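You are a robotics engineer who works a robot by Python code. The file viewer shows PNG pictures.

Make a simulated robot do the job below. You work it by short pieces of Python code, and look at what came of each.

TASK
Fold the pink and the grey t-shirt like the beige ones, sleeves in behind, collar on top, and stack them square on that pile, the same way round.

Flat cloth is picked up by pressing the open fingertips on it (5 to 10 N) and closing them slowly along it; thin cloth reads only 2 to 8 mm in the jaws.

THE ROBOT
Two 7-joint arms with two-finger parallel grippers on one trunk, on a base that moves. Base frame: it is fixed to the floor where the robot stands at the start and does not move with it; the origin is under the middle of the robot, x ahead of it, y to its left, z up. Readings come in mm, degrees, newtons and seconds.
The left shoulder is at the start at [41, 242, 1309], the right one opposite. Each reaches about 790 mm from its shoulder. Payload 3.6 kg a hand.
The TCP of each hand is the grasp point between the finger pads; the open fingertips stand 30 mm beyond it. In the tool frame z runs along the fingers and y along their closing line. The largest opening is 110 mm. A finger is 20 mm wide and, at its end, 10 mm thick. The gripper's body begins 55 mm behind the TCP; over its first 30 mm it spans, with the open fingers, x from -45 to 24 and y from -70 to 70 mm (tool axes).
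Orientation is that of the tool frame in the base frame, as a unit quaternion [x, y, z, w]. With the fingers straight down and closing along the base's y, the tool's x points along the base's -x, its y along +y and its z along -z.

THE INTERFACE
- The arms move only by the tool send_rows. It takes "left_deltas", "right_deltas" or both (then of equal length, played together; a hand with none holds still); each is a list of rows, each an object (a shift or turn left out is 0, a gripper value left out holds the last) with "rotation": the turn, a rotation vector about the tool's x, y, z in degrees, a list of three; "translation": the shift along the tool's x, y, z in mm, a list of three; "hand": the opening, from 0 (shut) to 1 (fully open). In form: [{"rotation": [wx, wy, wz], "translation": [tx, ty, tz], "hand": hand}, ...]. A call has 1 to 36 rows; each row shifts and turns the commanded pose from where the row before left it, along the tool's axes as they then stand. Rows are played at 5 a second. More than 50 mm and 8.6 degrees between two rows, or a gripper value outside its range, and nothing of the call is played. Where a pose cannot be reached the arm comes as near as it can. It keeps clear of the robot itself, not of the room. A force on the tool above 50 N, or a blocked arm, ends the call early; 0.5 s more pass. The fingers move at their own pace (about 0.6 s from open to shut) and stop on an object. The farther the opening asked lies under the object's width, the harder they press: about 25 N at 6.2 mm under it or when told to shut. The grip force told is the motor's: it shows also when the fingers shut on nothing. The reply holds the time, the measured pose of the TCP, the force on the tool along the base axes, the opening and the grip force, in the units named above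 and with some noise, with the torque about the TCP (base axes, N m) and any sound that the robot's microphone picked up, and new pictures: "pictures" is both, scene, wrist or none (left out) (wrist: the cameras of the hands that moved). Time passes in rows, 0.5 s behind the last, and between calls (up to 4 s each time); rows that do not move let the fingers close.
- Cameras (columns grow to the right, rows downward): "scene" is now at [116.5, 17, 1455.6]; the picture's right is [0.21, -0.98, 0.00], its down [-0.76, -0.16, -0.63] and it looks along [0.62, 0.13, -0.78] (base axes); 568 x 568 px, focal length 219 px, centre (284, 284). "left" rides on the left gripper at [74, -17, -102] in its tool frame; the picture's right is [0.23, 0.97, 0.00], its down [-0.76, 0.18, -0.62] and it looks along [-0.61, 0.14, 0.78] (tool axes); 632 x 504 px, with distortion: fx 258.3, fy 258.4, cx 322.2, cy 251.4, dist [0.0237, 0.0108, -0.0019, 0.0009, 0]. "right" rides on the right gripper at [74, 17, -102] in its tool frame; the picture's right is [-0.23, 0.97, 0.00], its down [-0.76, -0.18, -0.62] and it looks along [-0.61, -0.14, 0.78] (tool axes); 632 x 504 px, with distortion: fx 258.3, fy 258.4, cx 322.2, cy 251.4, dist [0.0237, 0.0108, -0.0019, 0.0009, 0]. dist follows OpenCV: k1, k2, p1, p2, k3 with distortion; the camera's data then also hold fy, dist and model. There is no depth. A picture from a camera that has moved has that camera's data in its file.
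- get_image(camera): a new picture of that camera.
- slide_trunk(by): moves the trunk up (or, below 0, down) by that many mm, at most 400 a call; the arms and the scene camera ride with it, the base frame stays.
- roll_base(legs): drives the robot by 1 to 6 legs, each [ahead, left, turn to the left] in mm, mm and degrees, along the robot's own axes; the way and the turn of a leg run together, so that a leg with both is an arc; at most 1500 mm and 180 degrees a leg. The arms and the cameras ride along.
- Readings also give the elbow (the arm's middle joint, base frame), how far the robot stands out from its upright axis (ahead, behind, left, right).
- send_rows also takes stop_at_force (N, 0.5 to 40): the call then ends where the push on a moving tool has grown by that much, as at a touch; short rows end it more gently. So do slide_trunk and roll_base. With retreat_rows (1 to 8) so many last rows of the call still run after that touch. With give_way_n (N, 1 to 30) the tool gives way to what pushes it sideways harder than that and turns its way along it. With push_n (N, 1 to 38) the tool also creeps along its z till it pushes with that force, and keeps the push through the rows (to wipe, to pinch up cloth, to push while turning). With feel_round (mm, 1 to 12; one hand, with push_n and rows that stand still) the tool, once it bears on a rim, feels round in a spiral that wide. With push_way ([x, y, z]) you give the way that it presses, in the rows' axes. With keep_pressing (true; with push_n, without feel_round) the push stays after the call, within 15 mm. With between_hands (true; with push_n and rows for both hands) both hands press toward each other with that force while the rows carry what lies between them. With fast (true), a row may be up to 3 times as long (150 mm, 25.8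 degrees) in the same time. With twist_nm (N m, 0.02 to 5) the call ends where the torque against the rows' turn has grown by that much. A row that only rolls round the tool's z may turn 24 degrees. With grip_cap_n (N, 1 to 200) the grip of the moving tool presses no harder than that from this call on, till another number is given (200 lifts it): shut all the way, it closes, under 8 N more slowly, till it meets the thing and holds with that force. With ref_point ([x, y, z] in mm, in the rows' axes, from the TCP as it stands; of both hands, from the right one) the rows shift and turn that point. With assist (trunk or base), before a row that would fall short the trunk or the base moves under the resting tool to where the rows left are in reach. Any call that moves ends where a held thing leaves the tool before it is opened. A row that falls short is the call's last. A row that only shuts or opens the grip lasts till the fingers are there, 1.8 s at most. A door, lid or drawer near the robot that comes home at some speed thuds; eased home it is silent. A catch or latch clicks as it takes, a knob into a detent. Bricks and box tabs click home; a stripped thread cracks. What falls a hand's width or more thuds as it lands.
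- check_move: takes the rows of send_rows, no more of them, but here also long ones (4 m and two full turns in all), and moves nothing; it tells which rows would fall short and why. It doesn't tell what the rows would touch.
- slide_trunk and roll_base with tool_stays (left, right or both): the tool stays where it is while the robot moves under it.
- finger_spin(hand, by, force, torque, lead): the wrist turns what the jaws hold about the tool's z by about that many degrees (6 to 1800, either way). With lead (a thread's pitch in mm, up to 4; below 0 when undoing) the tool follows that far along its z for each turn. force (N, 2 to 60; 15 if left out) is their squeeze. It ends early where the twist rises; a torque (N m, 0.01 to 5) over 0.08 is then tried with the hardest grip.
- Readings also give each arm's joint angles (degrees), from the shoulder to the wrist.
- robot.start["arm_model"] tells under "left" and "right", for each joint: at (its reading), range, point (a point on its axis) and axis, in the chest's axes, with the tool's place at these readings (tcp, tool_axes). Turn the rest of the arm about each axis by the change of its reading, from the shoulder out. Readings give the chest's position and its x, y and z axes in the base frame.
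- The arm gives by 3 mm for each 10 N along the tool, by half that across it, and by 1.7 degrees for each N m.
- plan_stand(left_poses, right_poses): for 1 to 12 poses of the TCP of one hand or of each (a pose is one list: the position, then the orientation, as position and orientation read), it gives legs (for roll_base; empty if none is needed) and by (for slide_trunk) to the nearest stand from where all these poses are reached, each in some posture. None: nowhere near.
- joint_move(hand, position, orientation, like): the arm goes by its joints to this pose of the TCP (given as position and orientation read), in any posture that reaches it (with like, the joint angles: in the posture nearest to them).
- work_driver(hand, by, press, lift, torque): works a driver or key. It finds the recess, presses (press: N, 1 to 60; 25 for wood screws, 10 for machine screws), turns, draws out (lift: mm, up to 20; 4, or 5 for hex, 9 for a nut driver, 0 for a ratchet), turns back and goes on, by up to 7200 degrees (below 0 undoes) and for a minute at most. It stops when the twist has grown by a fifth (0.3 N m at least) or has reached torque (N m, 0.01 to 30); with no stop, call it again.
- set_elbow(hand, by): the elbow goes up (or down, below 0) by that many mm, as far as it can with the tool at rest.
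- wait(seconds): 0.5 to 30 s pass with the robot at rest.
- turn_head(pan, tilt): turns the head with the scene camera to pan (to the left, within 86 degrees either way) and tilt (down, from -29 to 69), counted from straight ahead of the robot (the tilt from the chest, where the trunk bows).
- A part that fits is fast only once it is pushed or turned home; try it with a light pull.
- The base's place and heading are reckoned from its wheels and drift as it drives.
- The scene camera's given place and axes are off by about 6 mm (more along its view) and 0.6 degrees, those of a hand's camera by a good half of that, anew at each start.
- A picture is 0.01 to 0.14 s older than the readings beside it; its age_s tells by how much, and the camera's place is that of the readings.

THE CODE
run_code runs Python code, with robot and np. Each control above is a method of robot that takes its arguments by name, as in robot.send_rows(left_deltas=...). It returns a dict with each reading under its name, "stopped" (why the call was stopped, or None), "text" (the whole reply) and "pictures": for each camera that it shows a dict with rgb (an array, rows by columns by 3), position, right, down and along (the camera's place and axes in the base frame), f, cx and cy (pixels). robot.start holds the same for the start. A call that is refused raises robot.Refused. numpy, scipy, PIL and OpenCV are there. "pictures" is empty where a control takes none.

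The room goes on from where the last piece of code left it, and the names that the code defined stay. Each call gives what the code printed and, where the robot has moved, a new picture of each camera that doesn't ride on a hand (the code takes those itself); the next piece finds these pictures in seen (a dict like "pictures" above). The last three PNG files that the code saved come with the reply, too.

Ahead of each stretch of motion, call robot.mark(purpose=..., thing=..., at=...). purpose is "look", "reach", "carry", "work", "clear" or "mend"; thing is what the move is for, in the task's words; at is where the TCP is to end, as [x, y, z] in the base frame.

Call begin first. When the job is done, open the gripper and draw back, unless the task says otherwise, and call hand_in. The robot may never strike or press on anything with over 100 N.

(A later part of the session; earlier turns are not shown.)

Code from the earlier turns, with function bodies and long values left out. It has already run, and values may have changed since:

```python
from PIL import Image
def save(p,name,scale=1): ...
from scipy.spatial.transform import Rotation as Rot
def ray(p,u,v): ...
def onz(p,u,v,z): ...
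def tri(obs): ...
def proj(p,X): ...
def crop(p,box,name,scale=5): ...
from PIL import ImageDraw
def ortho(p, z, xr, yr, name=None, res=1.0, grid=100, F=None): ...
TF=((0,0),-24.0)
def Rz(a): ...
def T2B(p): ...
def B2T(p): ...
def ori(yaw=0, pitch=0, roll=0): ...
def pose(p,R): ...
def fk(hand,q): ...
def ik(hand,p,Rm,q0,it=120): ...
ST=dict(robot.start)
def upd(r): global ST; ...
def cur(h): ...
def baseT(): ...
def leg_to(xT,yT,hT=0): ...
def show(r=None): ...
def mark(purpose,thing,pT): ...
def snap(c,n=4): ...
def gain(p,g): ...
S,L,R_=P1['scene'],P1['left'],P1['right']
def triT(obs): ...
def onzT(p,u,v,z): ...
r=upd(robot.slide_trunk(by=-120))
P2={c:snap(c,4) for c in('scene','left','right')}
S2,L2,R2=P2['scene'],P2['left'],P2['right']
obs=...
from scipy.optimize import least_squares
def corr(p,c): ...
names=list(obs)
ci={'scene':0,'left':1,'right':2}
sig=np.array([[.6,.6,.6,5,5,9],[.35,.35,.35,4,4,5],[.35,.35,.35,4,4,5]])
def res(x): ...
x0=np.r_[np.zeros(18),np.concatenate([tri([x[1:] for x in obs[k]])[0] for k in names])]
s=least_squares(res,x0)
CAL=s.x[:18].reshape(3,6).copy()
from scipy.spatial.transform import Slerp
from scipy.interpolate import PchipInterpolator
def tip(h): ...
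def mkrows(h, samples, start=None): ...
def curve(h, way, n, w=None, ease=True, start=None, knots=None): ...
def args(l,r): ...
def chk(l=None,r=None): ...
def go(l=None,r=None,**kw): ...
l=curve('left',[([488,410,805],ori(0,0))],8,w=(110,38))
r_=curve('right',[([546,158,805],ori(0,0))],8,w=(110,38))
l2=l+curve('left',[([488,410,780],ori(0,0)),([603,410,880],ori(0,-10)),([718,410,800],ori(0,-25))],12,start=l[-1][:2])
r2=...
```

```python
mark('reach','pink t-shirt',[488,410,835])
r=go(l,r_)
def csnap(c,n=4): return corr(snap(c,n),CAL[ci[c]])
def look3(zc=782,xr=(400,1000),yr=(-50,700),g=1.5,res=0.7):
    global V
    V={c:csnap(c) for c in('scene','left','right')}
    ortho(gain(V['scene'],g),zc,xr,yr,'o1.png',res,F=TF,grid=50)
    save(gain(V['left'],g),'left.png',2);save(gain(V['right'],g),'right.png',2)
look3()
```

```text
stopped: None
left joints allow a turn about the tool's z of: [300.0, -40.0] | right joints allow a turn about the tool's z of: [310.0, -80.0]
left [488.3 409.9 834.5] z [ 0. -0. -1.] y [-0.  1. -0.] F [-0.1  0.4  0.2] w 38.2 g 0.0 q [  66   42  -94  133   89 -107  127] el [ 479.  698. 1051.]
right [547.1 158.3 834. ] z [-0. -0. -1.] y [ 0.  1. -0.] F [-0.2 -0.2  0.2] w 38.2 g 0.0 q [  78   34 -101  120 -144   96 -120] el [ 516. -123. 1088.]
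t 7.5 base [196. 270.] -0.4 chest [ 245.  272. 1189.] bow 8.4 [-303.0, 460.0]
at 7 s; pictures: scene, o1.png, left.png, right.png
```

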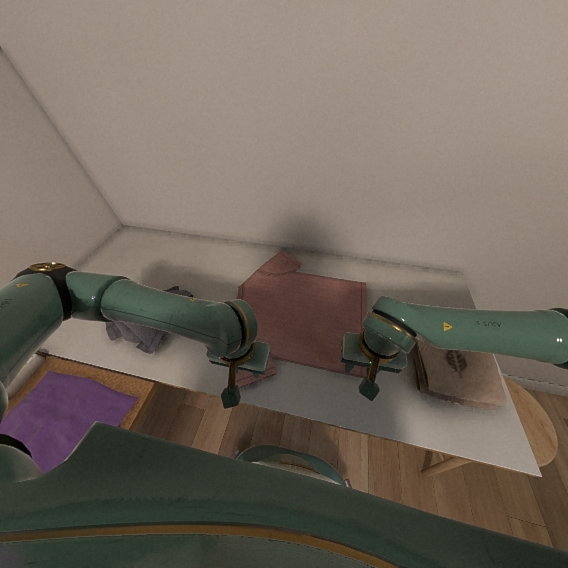

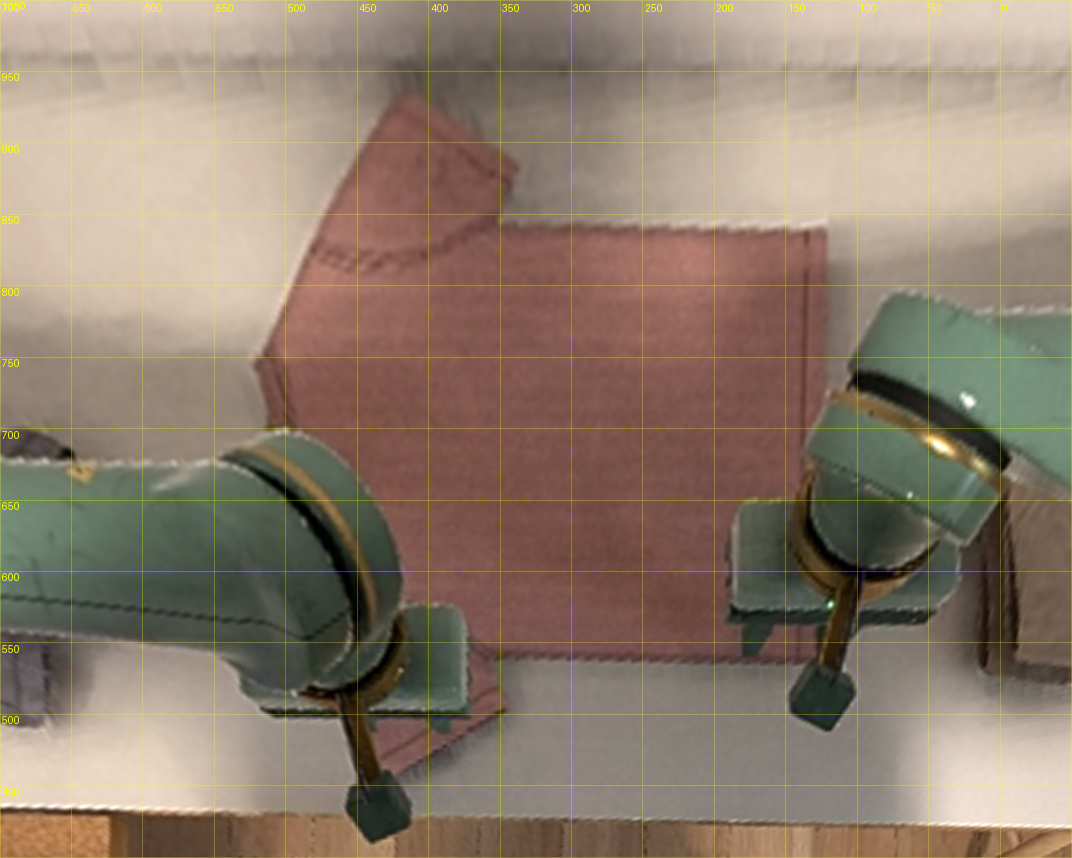

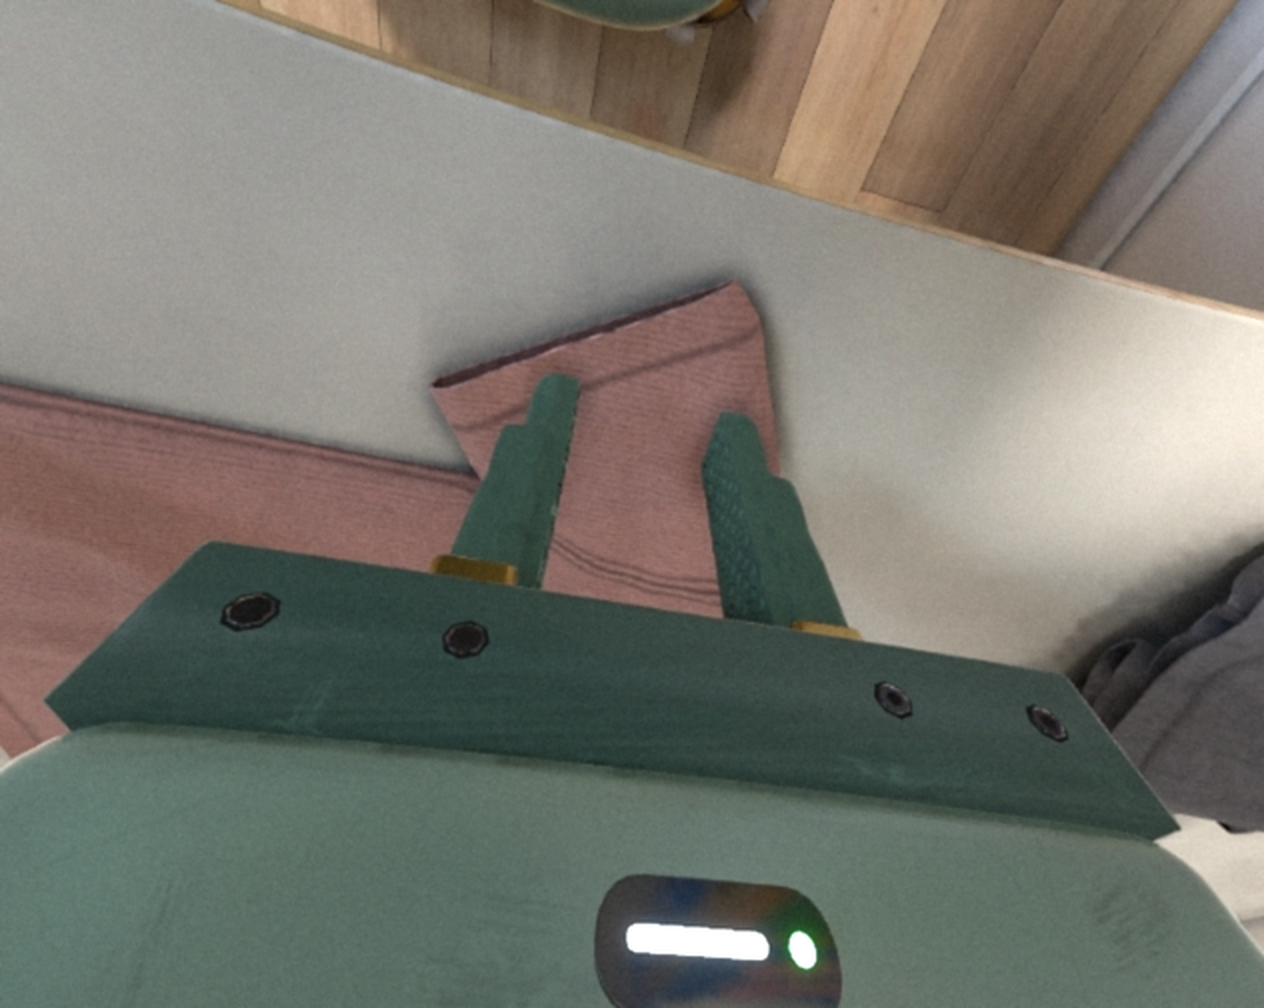

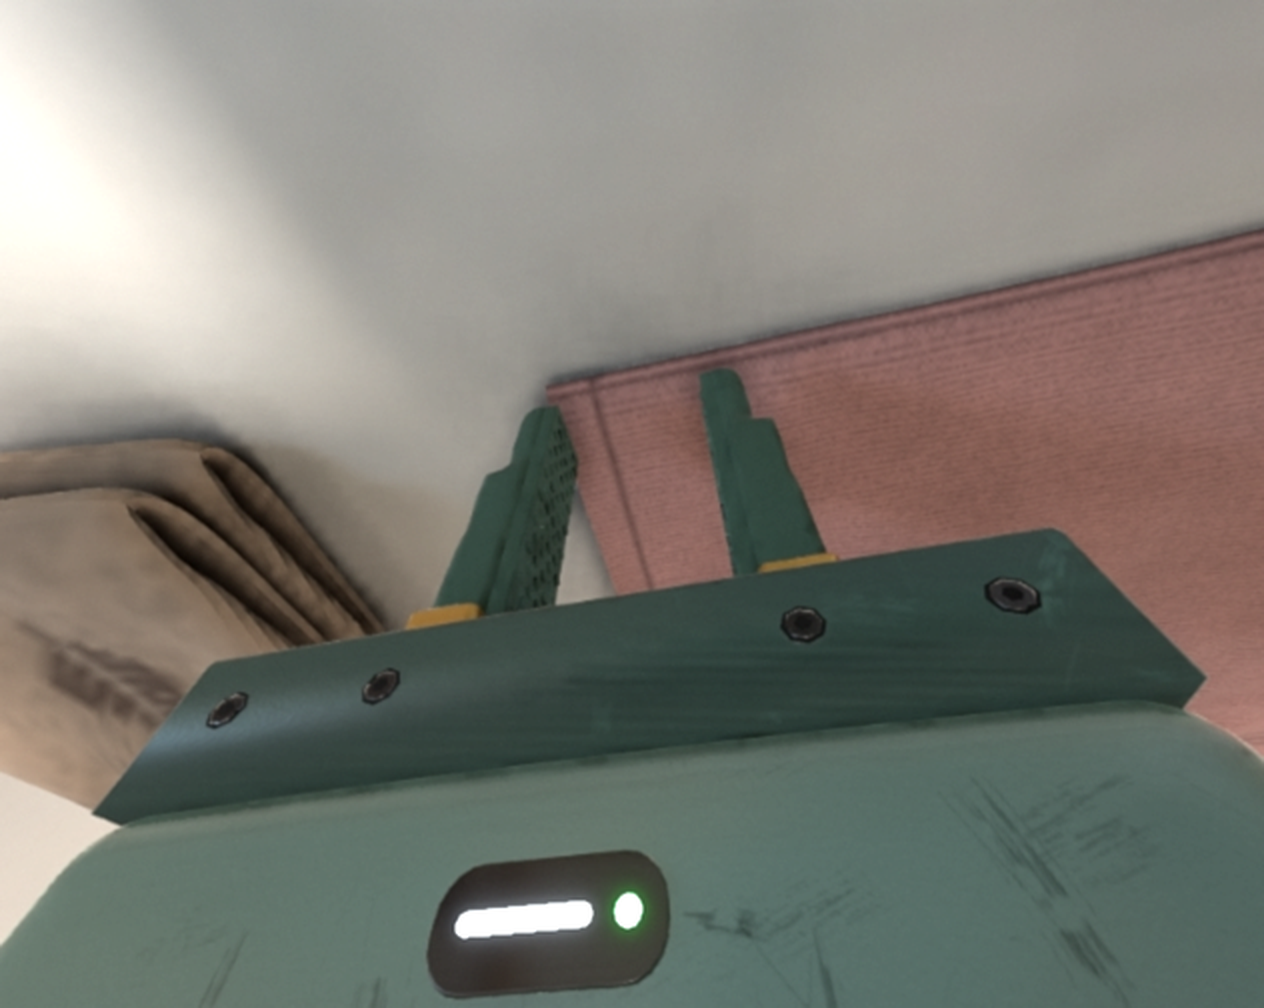

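```python
def overlay(h,p,name,zc=782,pts=(),box=(200,100,440,330),sc=4,g=1.5):
    I=Image.fromarray(gain(p,g)['rgb']).crop(box);I=I.resize((I.width*sc,I.height*sc),Image.BICUBIC);D=ImageDraw.Draw(I)
    pb=np.array(ST[h+'_position']);R=Rot.from_quat(ST[h+'_orientation']);w=ST[h+'_gripper_width']/2
    def px(X): return [((u+.5-box[0])*sc,(v+.5-box[1])*sc) for u,v in proj(p,X)[0]]
    for s_ in(-1,1):
        c=pb+R.apply([[10,s_*w,30],[10,s_*(w+10),30],[-10,s_*(w+10),30],[-10,s_*w,30]])
        D.polygon(px(c),outline=(255,255,0))
        c[:,2]=zc;D.polygon(px(c),outline=(0,255,255))
    for X in pts:
        (u,v),=px(T2B(X));D.ellipse([u-3,v-3,u+3,v+3],outline=(0,255,0))
    I.save(name)
overlay('left',V['left'],'left.png');overlay('right',V['right'],'right.png')
for z in(775,780,785): print(z,onzT(V['right'],546/2,387/2,z),onzT(V['left'],431/2,385/2,z),onzT(V['left'],735/2,281/2,z))
print(triT([(V['right'],546/2,387/2),(corr(R2,CAL[2]),539/2,465/2),(corr(R_,CAL[2]),566/2,355/2)]))
print('pile',triT([(V['right'],128/2,502/2),(corr(R2,CAL[2]),307/2,532/2),(corr(R_,CAL[2]),402/2,402/2)]))
```

```text
775 [539.1 125.1 775. ] [510.2 342.  775. ] [455.3 430.6 775. ]
780 [537.  126.7 780. ] [507.4 343.6 780. ] [454.2 429.5 780. ]
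785 [534.9 128.2 785. ] [504.5 345.2 785. ] [453.  428.4 785. ]
(array([535.4, 128. , 781.5]), [1.1, 0.5, 0.7])
pile (array([529. ,  10. , 816.4]), [1.2, 1.2, 0.9])
at 7 s; pictures: left.png, right.png
```

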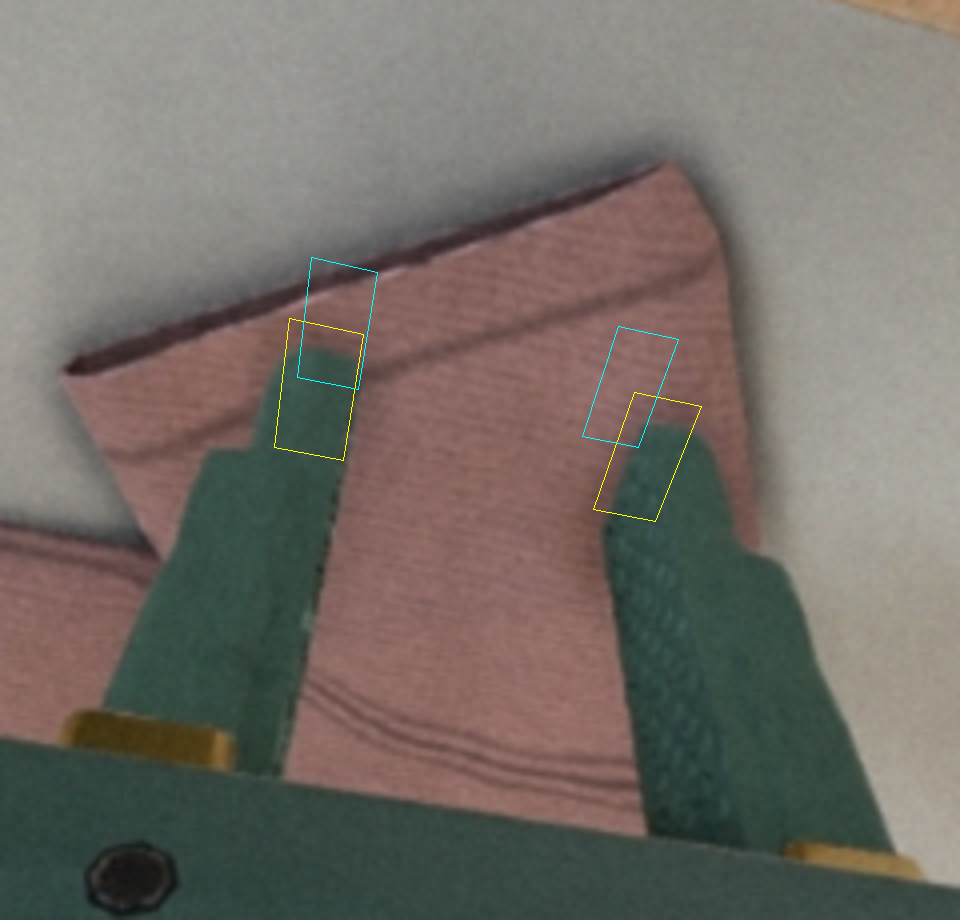

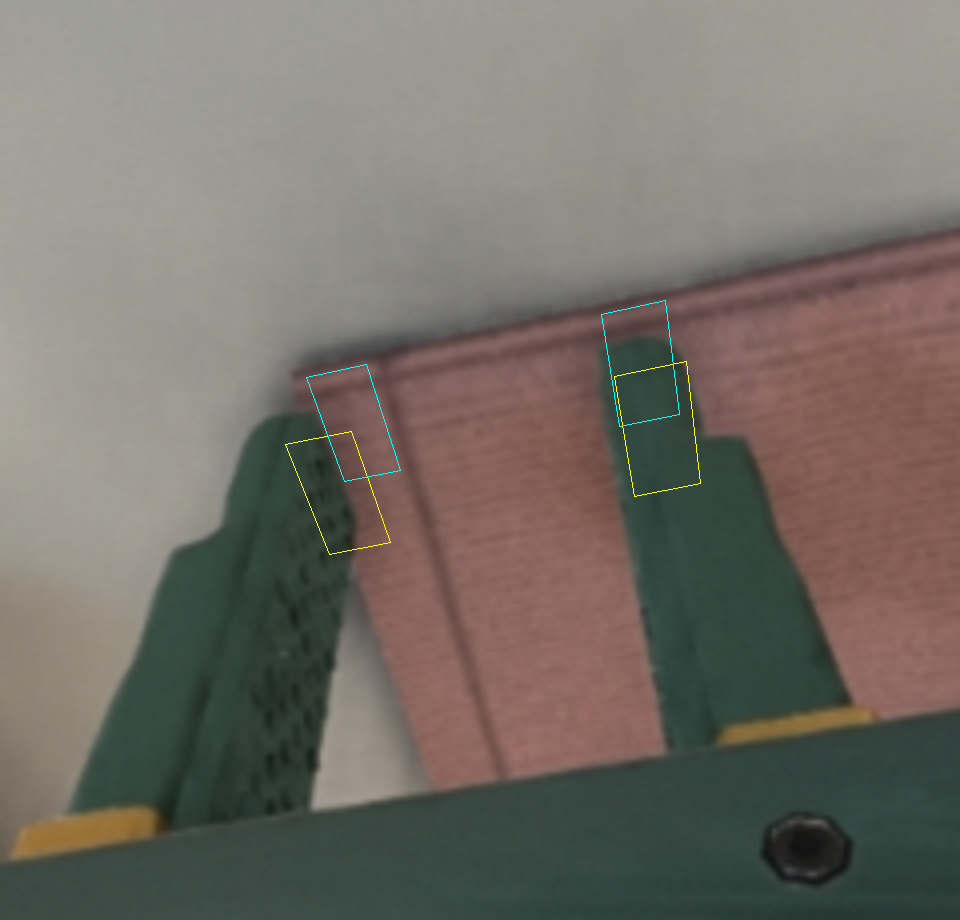

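```python
mark('reach','pink t-shirt',[487,410,810])
l=curve('left',[([487,410,790],ori())],3)
r_=curve('right',[([549,163,790],ori())],3)
go(l,r_)
def still(n,w=None): return [dict(translation=[0,0,0],**({} if w is None else {'hand':w/110.})) for _ in range(n)]
r=upd(robot.send_rows(left_deltas=still(5),right_deltas=still(5),push_n=7));show(r)
look3()
```

```text
stopped: None
left joints allow a turn about the tool's z of: [300.0, -40.0] | right joints allow a turn about the tool's z of: [310.0, -90.0]
left [486.8 409.5 819.8] z [-0.01 -0.   -1.  ] y [-0.  1. -0.] F [0.1 0.2 0.1] w 38.2 g 0.1 q [  64   42  -94  131   86 -105  125] el [ 474.  697. 1043.]
right [548.5 162.9 820.2] z [ 0.01  0.   -1.  ] y [-0.01  1.    0.  ] F [-0.4 -0.2 -0.1] w 38.2 g 0.0 q [  77   33 -102  118 -146   94 -119] el [ 517. -117. 1080.]
t 8.6 base [196. 270.] -0.4 chest [ 245.  272. 1189.] bow 8.4 [-303.0, 460.0]
stopped: None
left joints allow a turn about the tool's z of: [300.0, -50.0] | right joints allow a turn about the tool's z of: [310.0, -90.0]
left [487.1 410.3 810.2] z [-0.01 -0.01 -1.  ] y [-0.    1.   -0.01] F [-0.6  0.6  4.6] w 38.2 g 0.1 q [  63   42  -95  130   84 -104  124] el [ 471.  698. 1038.]
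right [549.1 163.2 812.4] z [ 0.01 -0.   -1.  ] y [-0.01  1.   -0.  ] F [ 0.8 -1.5  8.9] w 38.2 g 0.2 q [  76   32 -102  117 -146   93 -119] el [ 516. -115. 1076.]
t 9.9 base [196. 270.] -0.4 chest [ 244.  272. 1190.] bow 8.3 [-303.0, 460.0]
at 10 s; pictures: scene, o1.png, left.png, right.png
```

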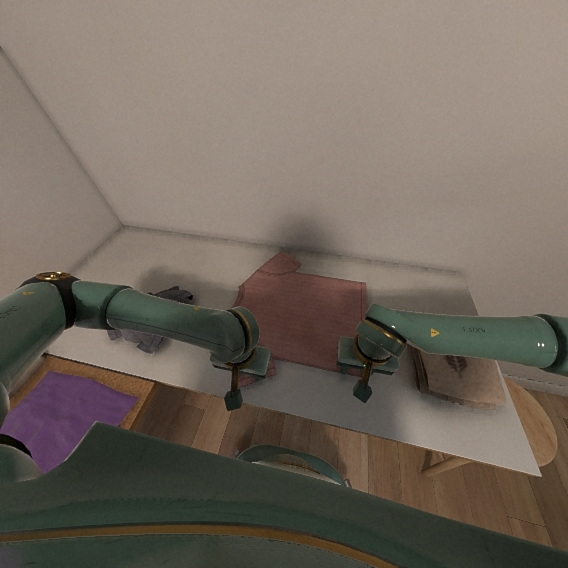

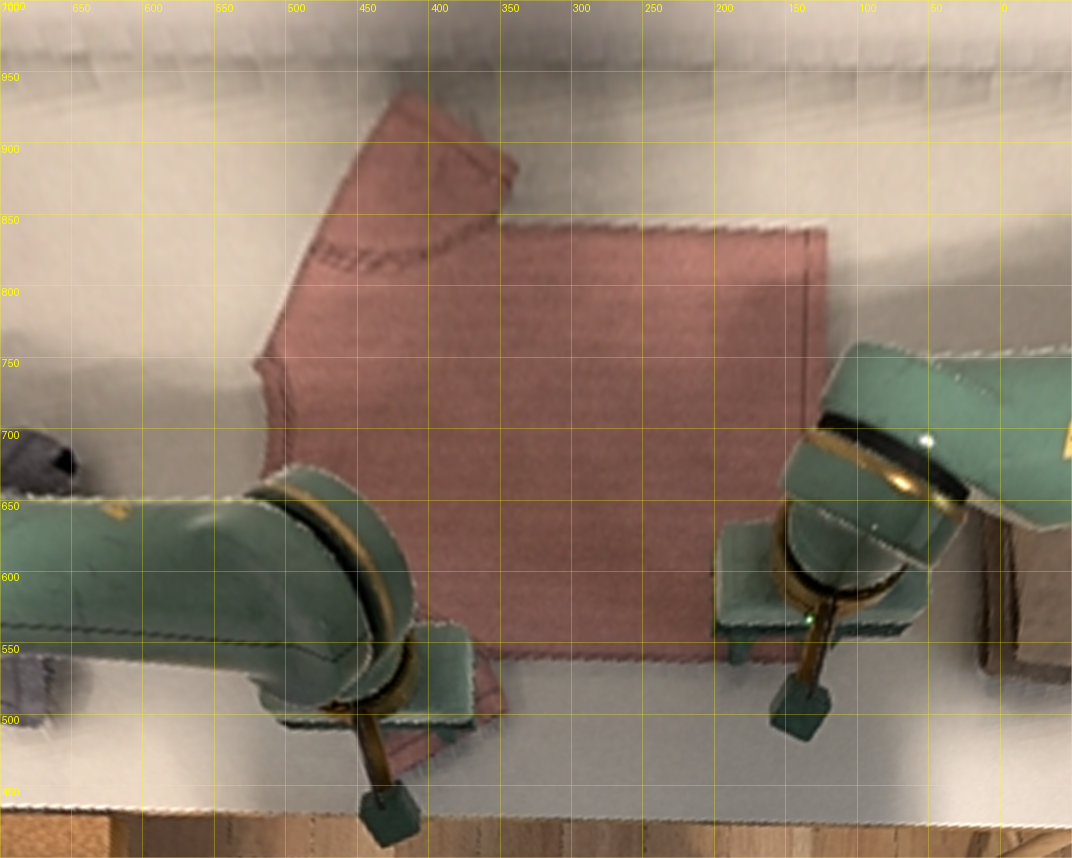

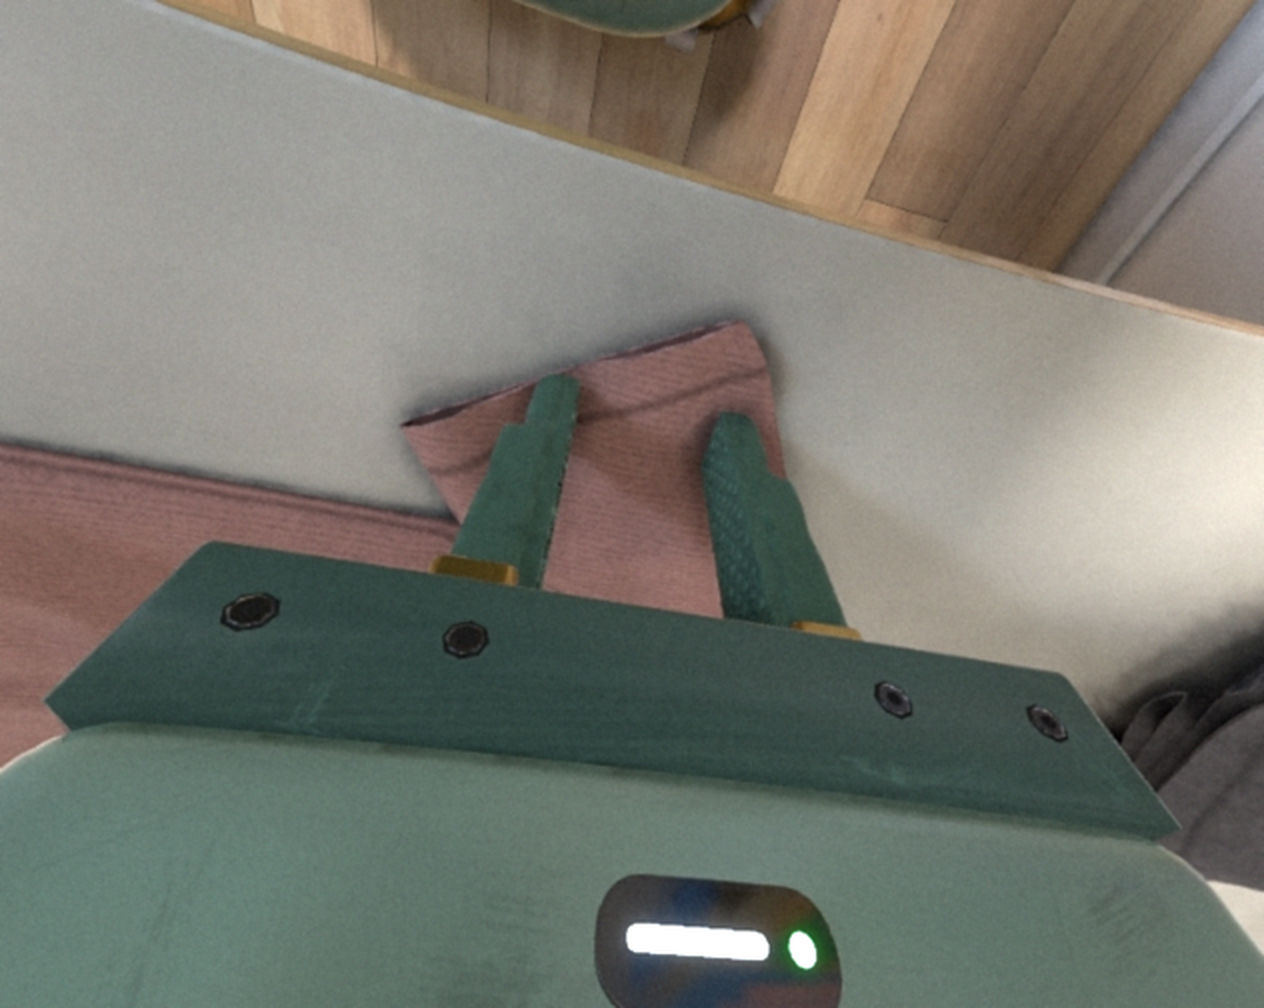

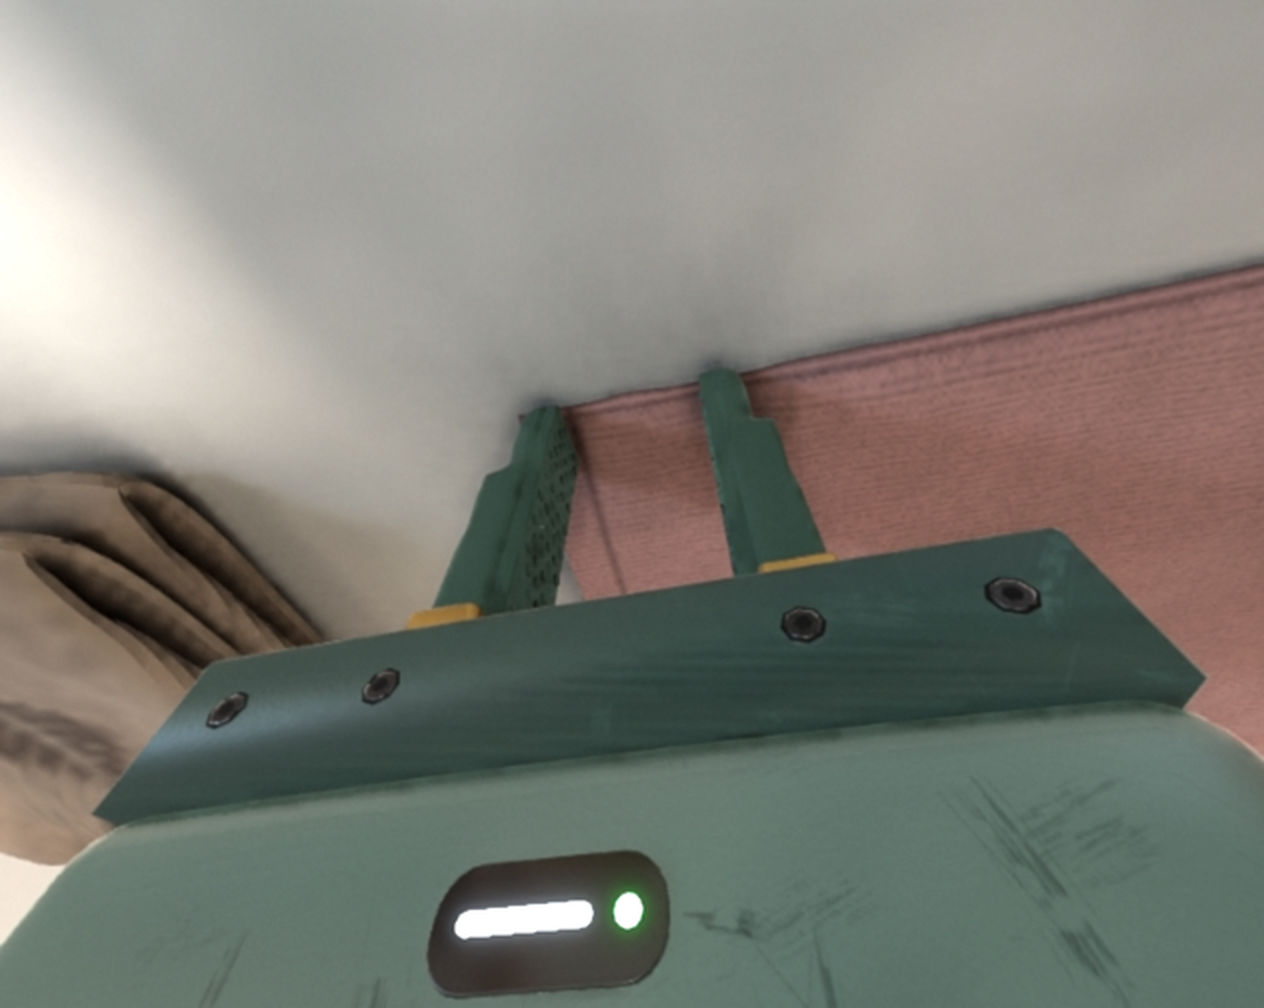

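```python
def pinchrows(h,w0,shiftT=(0,0,0),step=5,pre=1,post=2):
    ws=list(np.arange(w0-step,4,-step))+[0]
    R=cur(h)[1];d=R.inv().apply(T2B(shiftT))/len(ws)
    return still(pre)+[dict(translation=[float(v) for v in d],hand=float(w/110.)) for w in ws]+still(post,0)
mark('work','pink t-shirt',[487,410,810])
r=upd(robot.send_rows(left_deltas=pinchrows('left',38),right_deltas=pinchrows('right',38,(0,15,0)),push_n=7));show(r)
look3()
```

```text
stopped: None
left joints allow a turn about the tool's z of: [300.0, -50.0] | right joints allow a turn about the tool's z of: [300.0, -90.0]
left [486.9 409.  810.1] z [-0. -0. -1.] y [ 0.  1. -0.] F [-0.  -0.9  7.6] w 3.6 g 25.1 q [  63   42  -95  130   84 -104  124] el [ 471.  697. 1037.]
right [548.6 177.3 812.5] z [ 0.01 -0.   -1.  ] y [-0.  1. -0.] F [-0.2 -1.5  5.5] w 6.5 g 2.3 q [  76   30 -102  115 -146   94 -118] el [ 522. -101. 1074.]
t 12.0 base [196. 270.] -0.4 chest [ 244.  272. 1189.] bow 8.3 [-303.0, 460.0]
at 12 s; pictures: scene, o1.png, left.png, right.png
```

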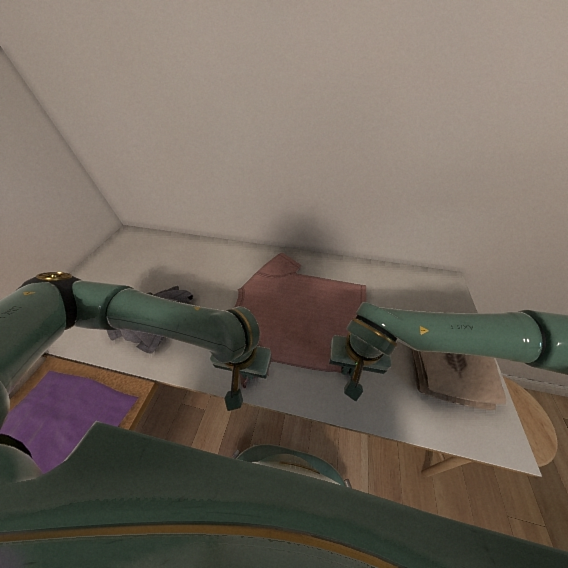

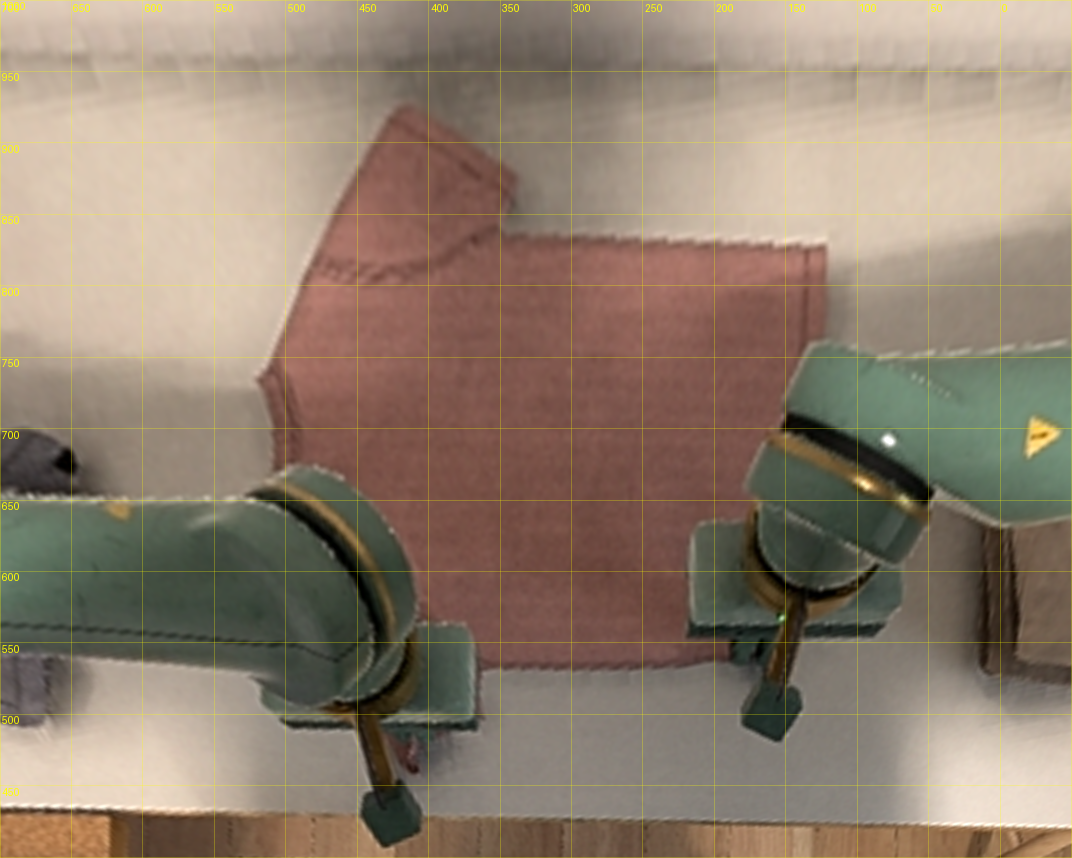

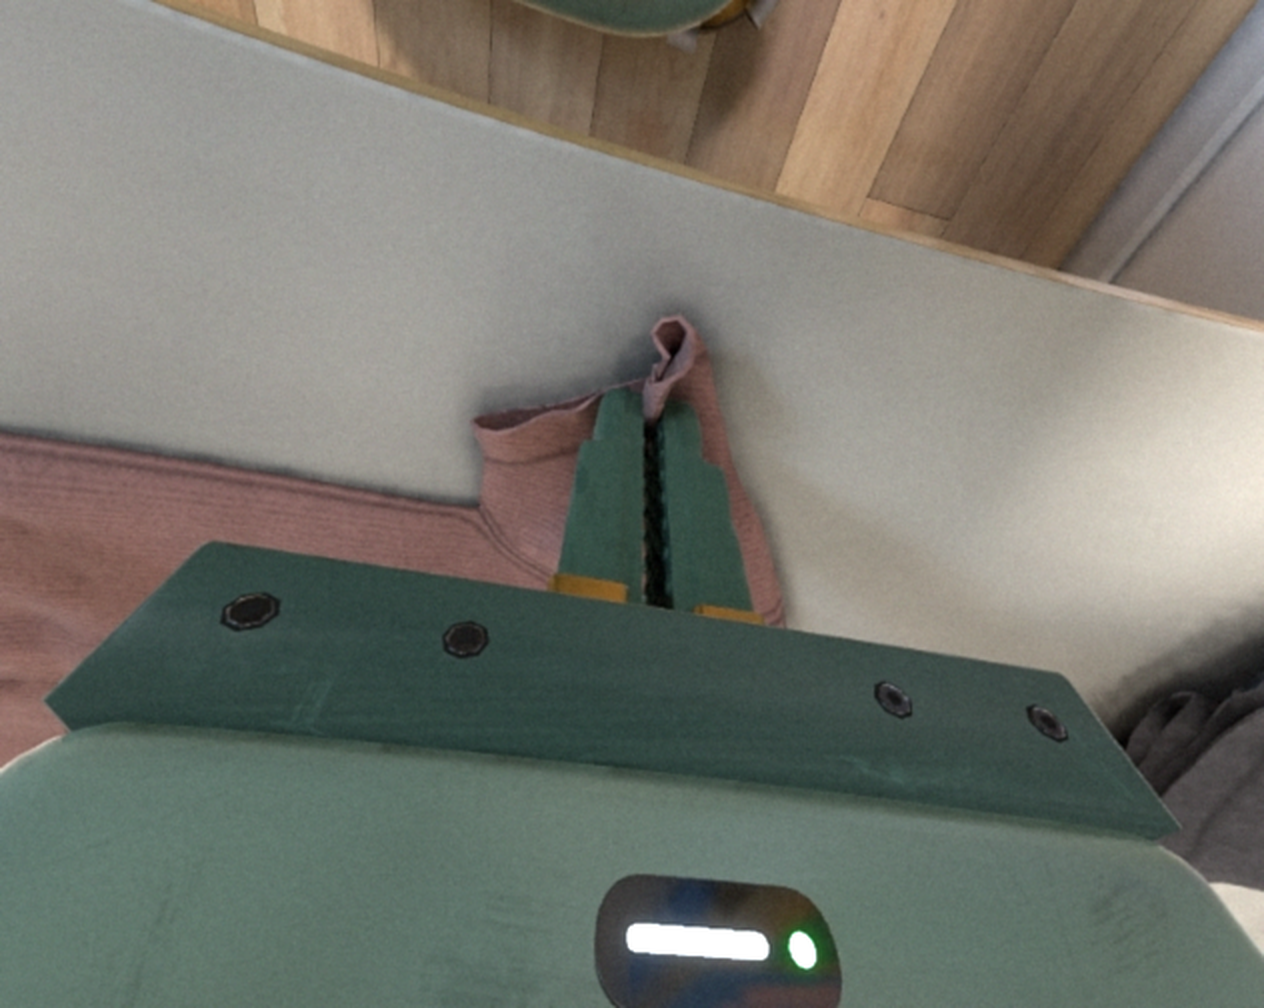

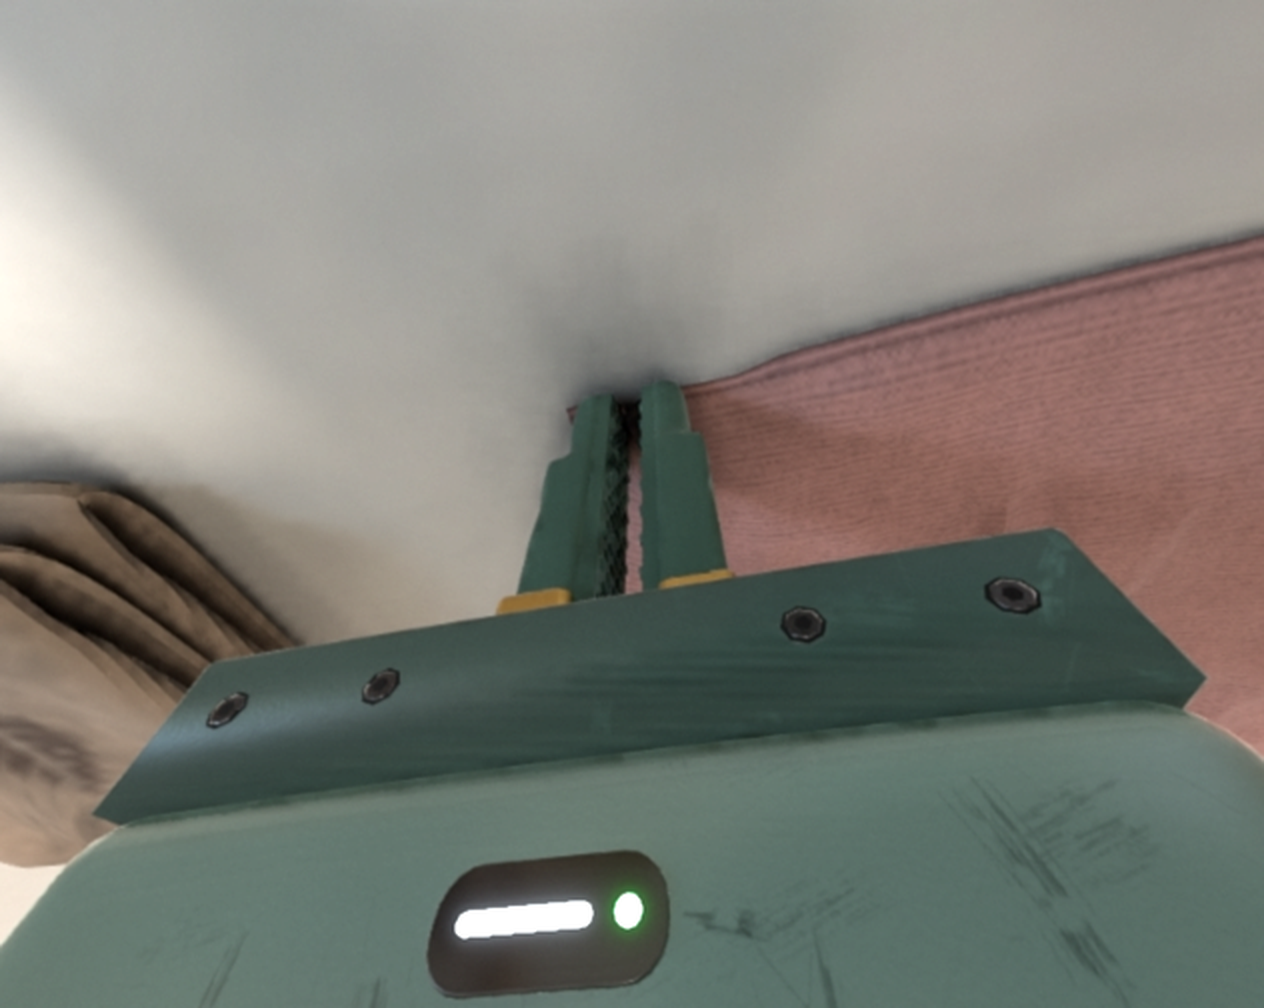

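```python
mark('work','pink t-shirt',[720,409,822])
l=curve('left',[([500,409,825],ori(0,-2)),([545,409,868],ori(0,-6)),([600,409,880],ori(0,-12))],9,w=0)
r_=curve('right',[([553,177,802],ori(0,-2)),([570,177,820],ori(0,-8)),([594,177,827],ori(0,-15))],9,w=0)
l=[(tip('left')[0],tip('left')[1],0)]+l;r_=[(tip('right')[0],tip('right')[1],0)]+r_
go(l,r_);look3()
```

```text
stopped: None
left joints allow a turn about the tool's z of: [310.0, -100.0] | right joints allow a turn about the tool's z of: [330.0, -30.0]
left [606.5 409.8 906.4] z [-0.21  0.01 -0.98] y [-0.01  1.    0.01] F [-0.1  0.1  0. ] w 3.6 g 24.9 q [  82   36  -87  107  123 -111  108] el [ 526.  672. 1114.]
right [601.3 177.5 853.3] z [-0.26 -0.   -0.97] y [-0.  1. -0.] F [-0.3  0.2 -0.1] w 3.2 g 24.6 q [  82   26  -97   97 -122  100 -140] el [ 542.  -82. 1104.]
t 14.6 base [196. 270.] -0.4 chest [ 245.  272. 1189.] bow 8.4 [-303.0, 460.0]
at 15 s; pictures: scene, o1.png, left.png, right.png
```

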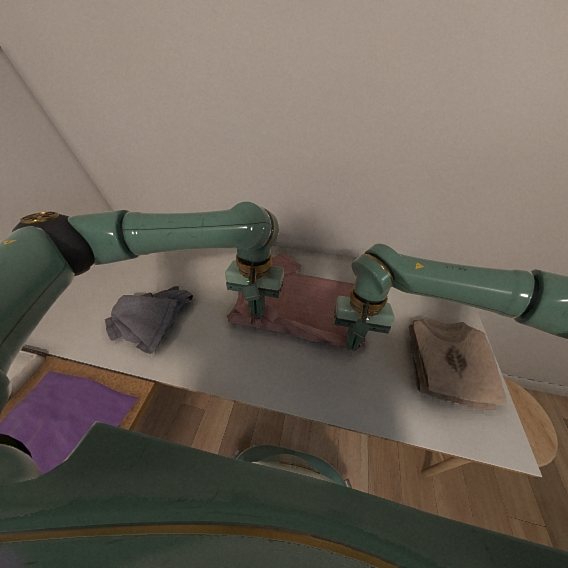

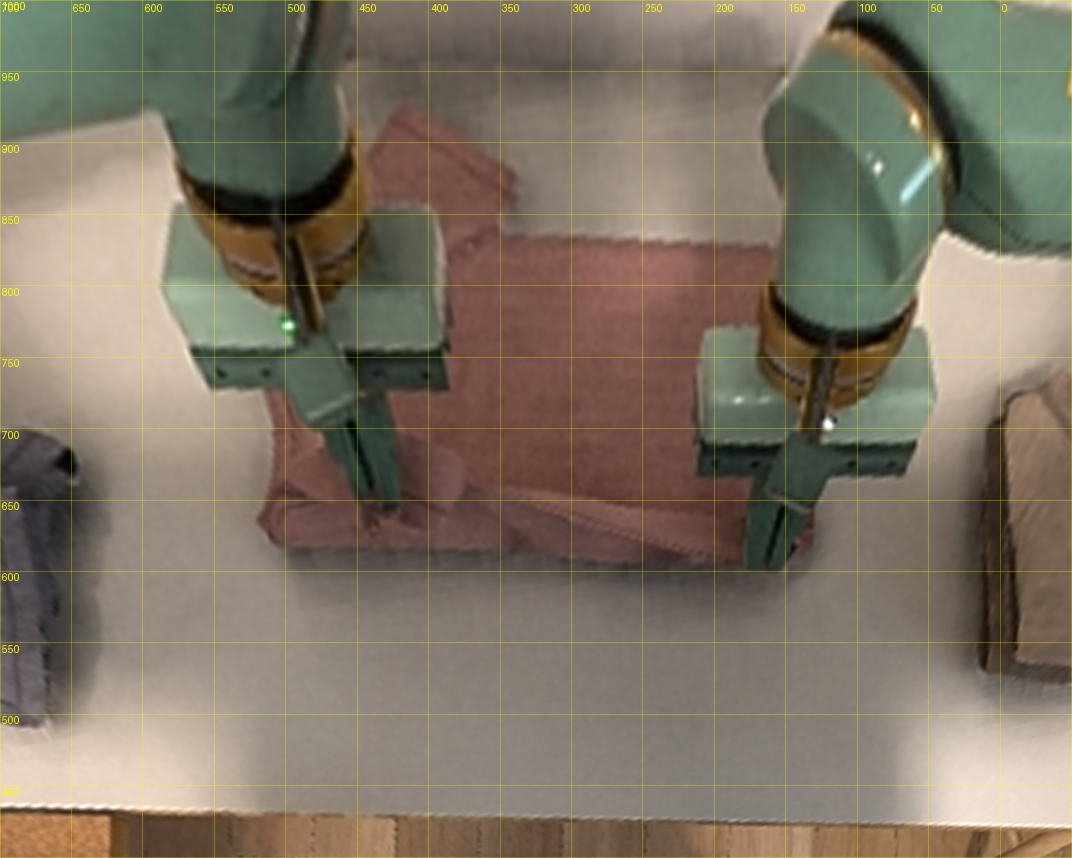

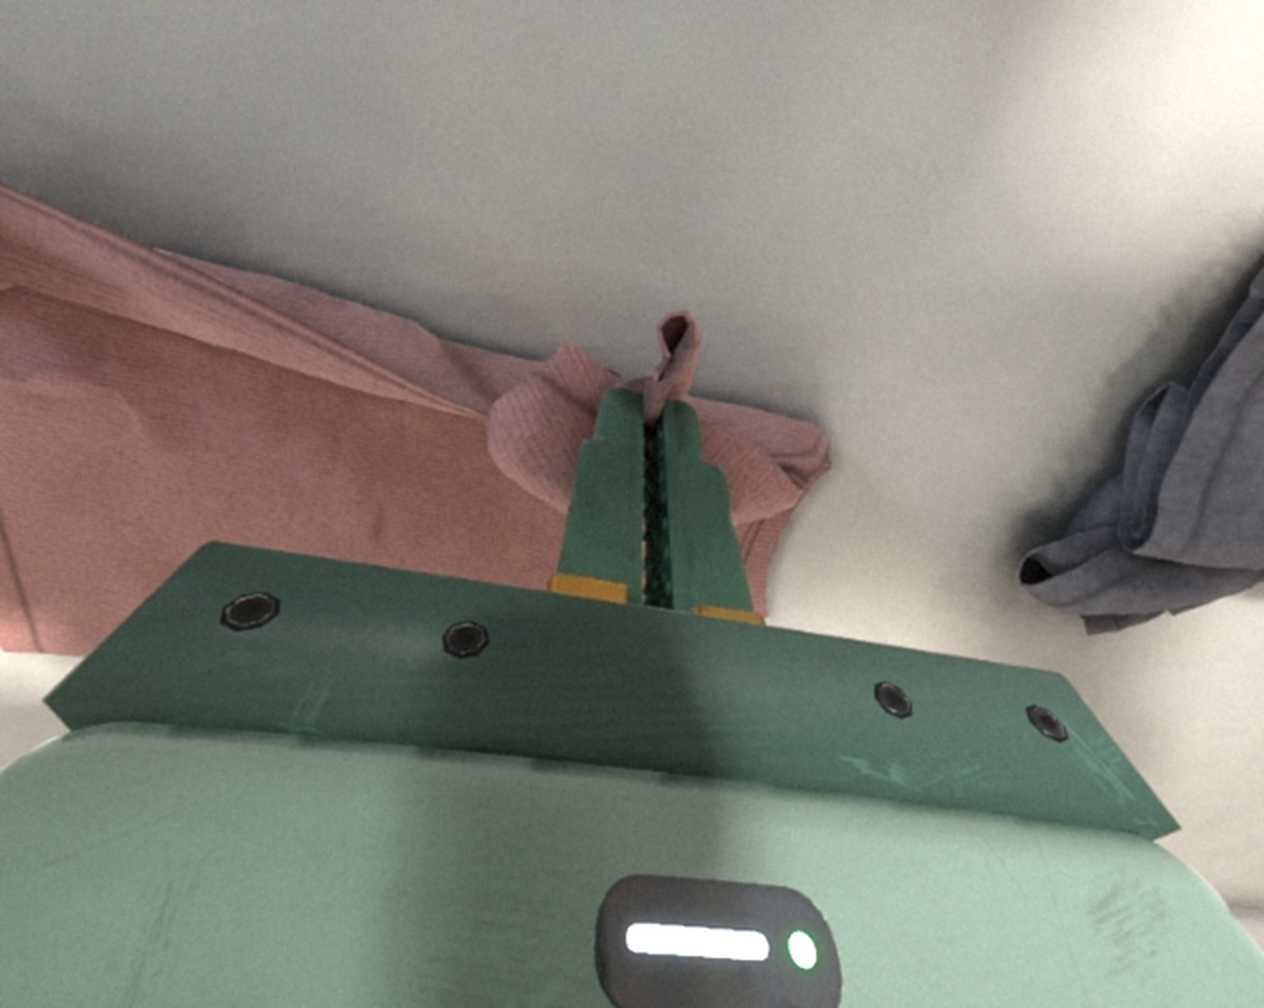

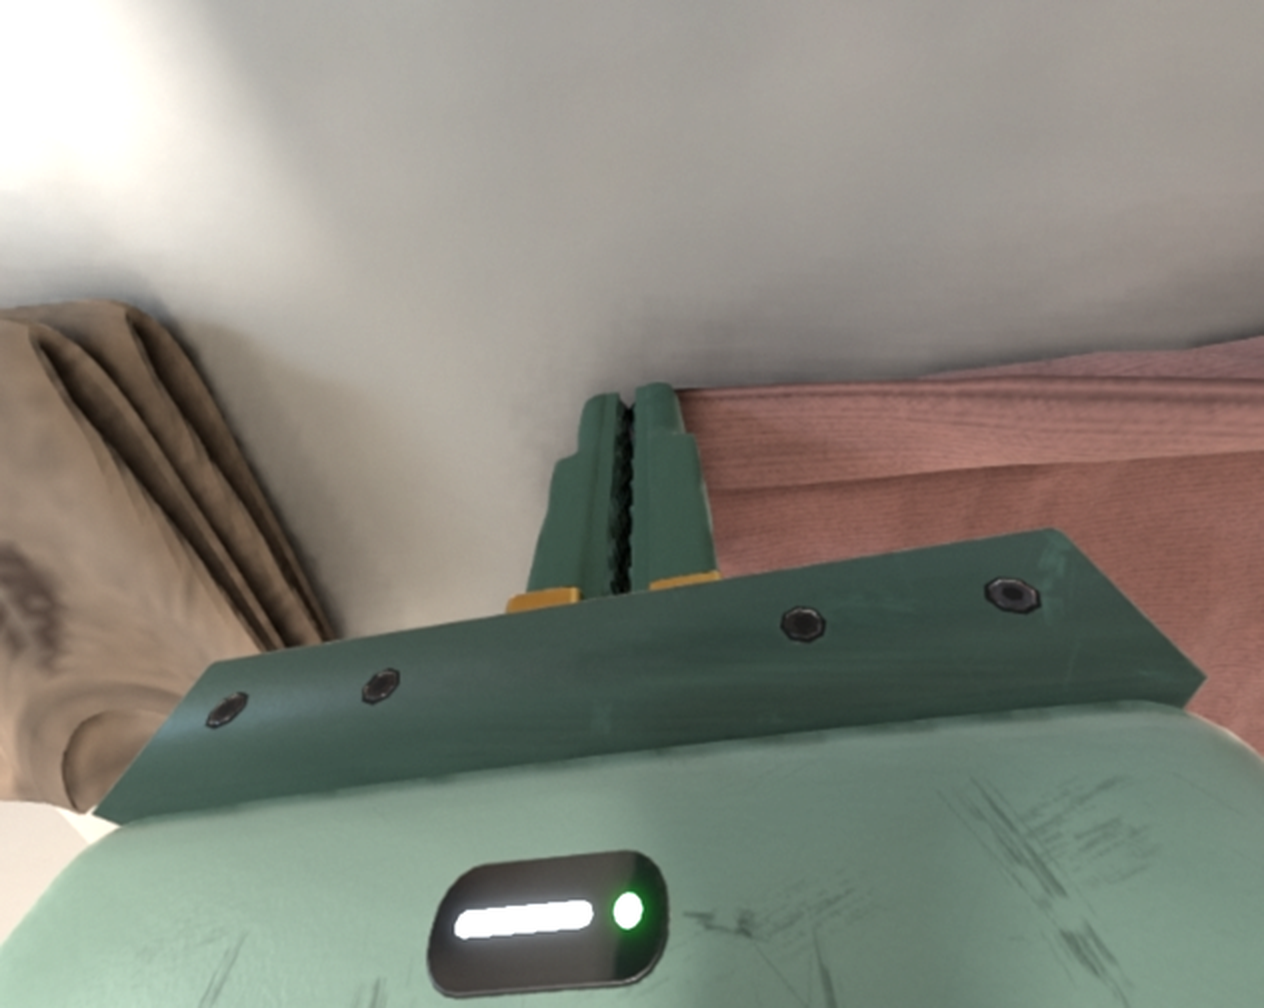

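```python
PILE0=V['scene']
l=curve('left',[([650,409,858],ori(0,-20)),([697,409,803],ori(0,-28))],8,w=0)
r_=curve('right',[([618,177,818],ori(0,-23)),([636,177,797],ori(0,-30))],8,w=0)
chk(l,r_)
go(l,r_);look3()
ortho(gain(PILE0,1.6),815,(450,800),(-220,100),'o2.png',0.35,F=TF,grid=50);
```

```text
left_deltas 8 max step 20.3 2.6
right_deltas 8 max step 9.0 2.5
every row is in reach
stopped: None
left joints allow a turn about the tool's z of: [270.0, -110.0] | right joints allow a turn about the tool's z of: [360.0, 0.0]
left [710.9 409.  829.2] z [-0.47 -0.   -0.88] y [ 0.    1.   -0.01] F [-0.3 -0.1  0.4] w 3.6 g 25.4 q [  77   12  -85   45  133 -123   77] el [ 557.  547. 1076.]
right [651.  177.2 822.9] z [-0.5   0.   -0.87] y [-0.  1.  0.] F [-0.4  0.   0.4] w 3.2 g 24.8 q [  82   14 -101   63 -110  108 -167] el [ 557.  -17. 1092.]
t 21.4 base [196. 270.] -0.4 chest [ 245.  272. 1190.] bow 8.3 [-303.0, 460.0]
at 21 s; pictures: scene, left.png, right.png, o2.png
```

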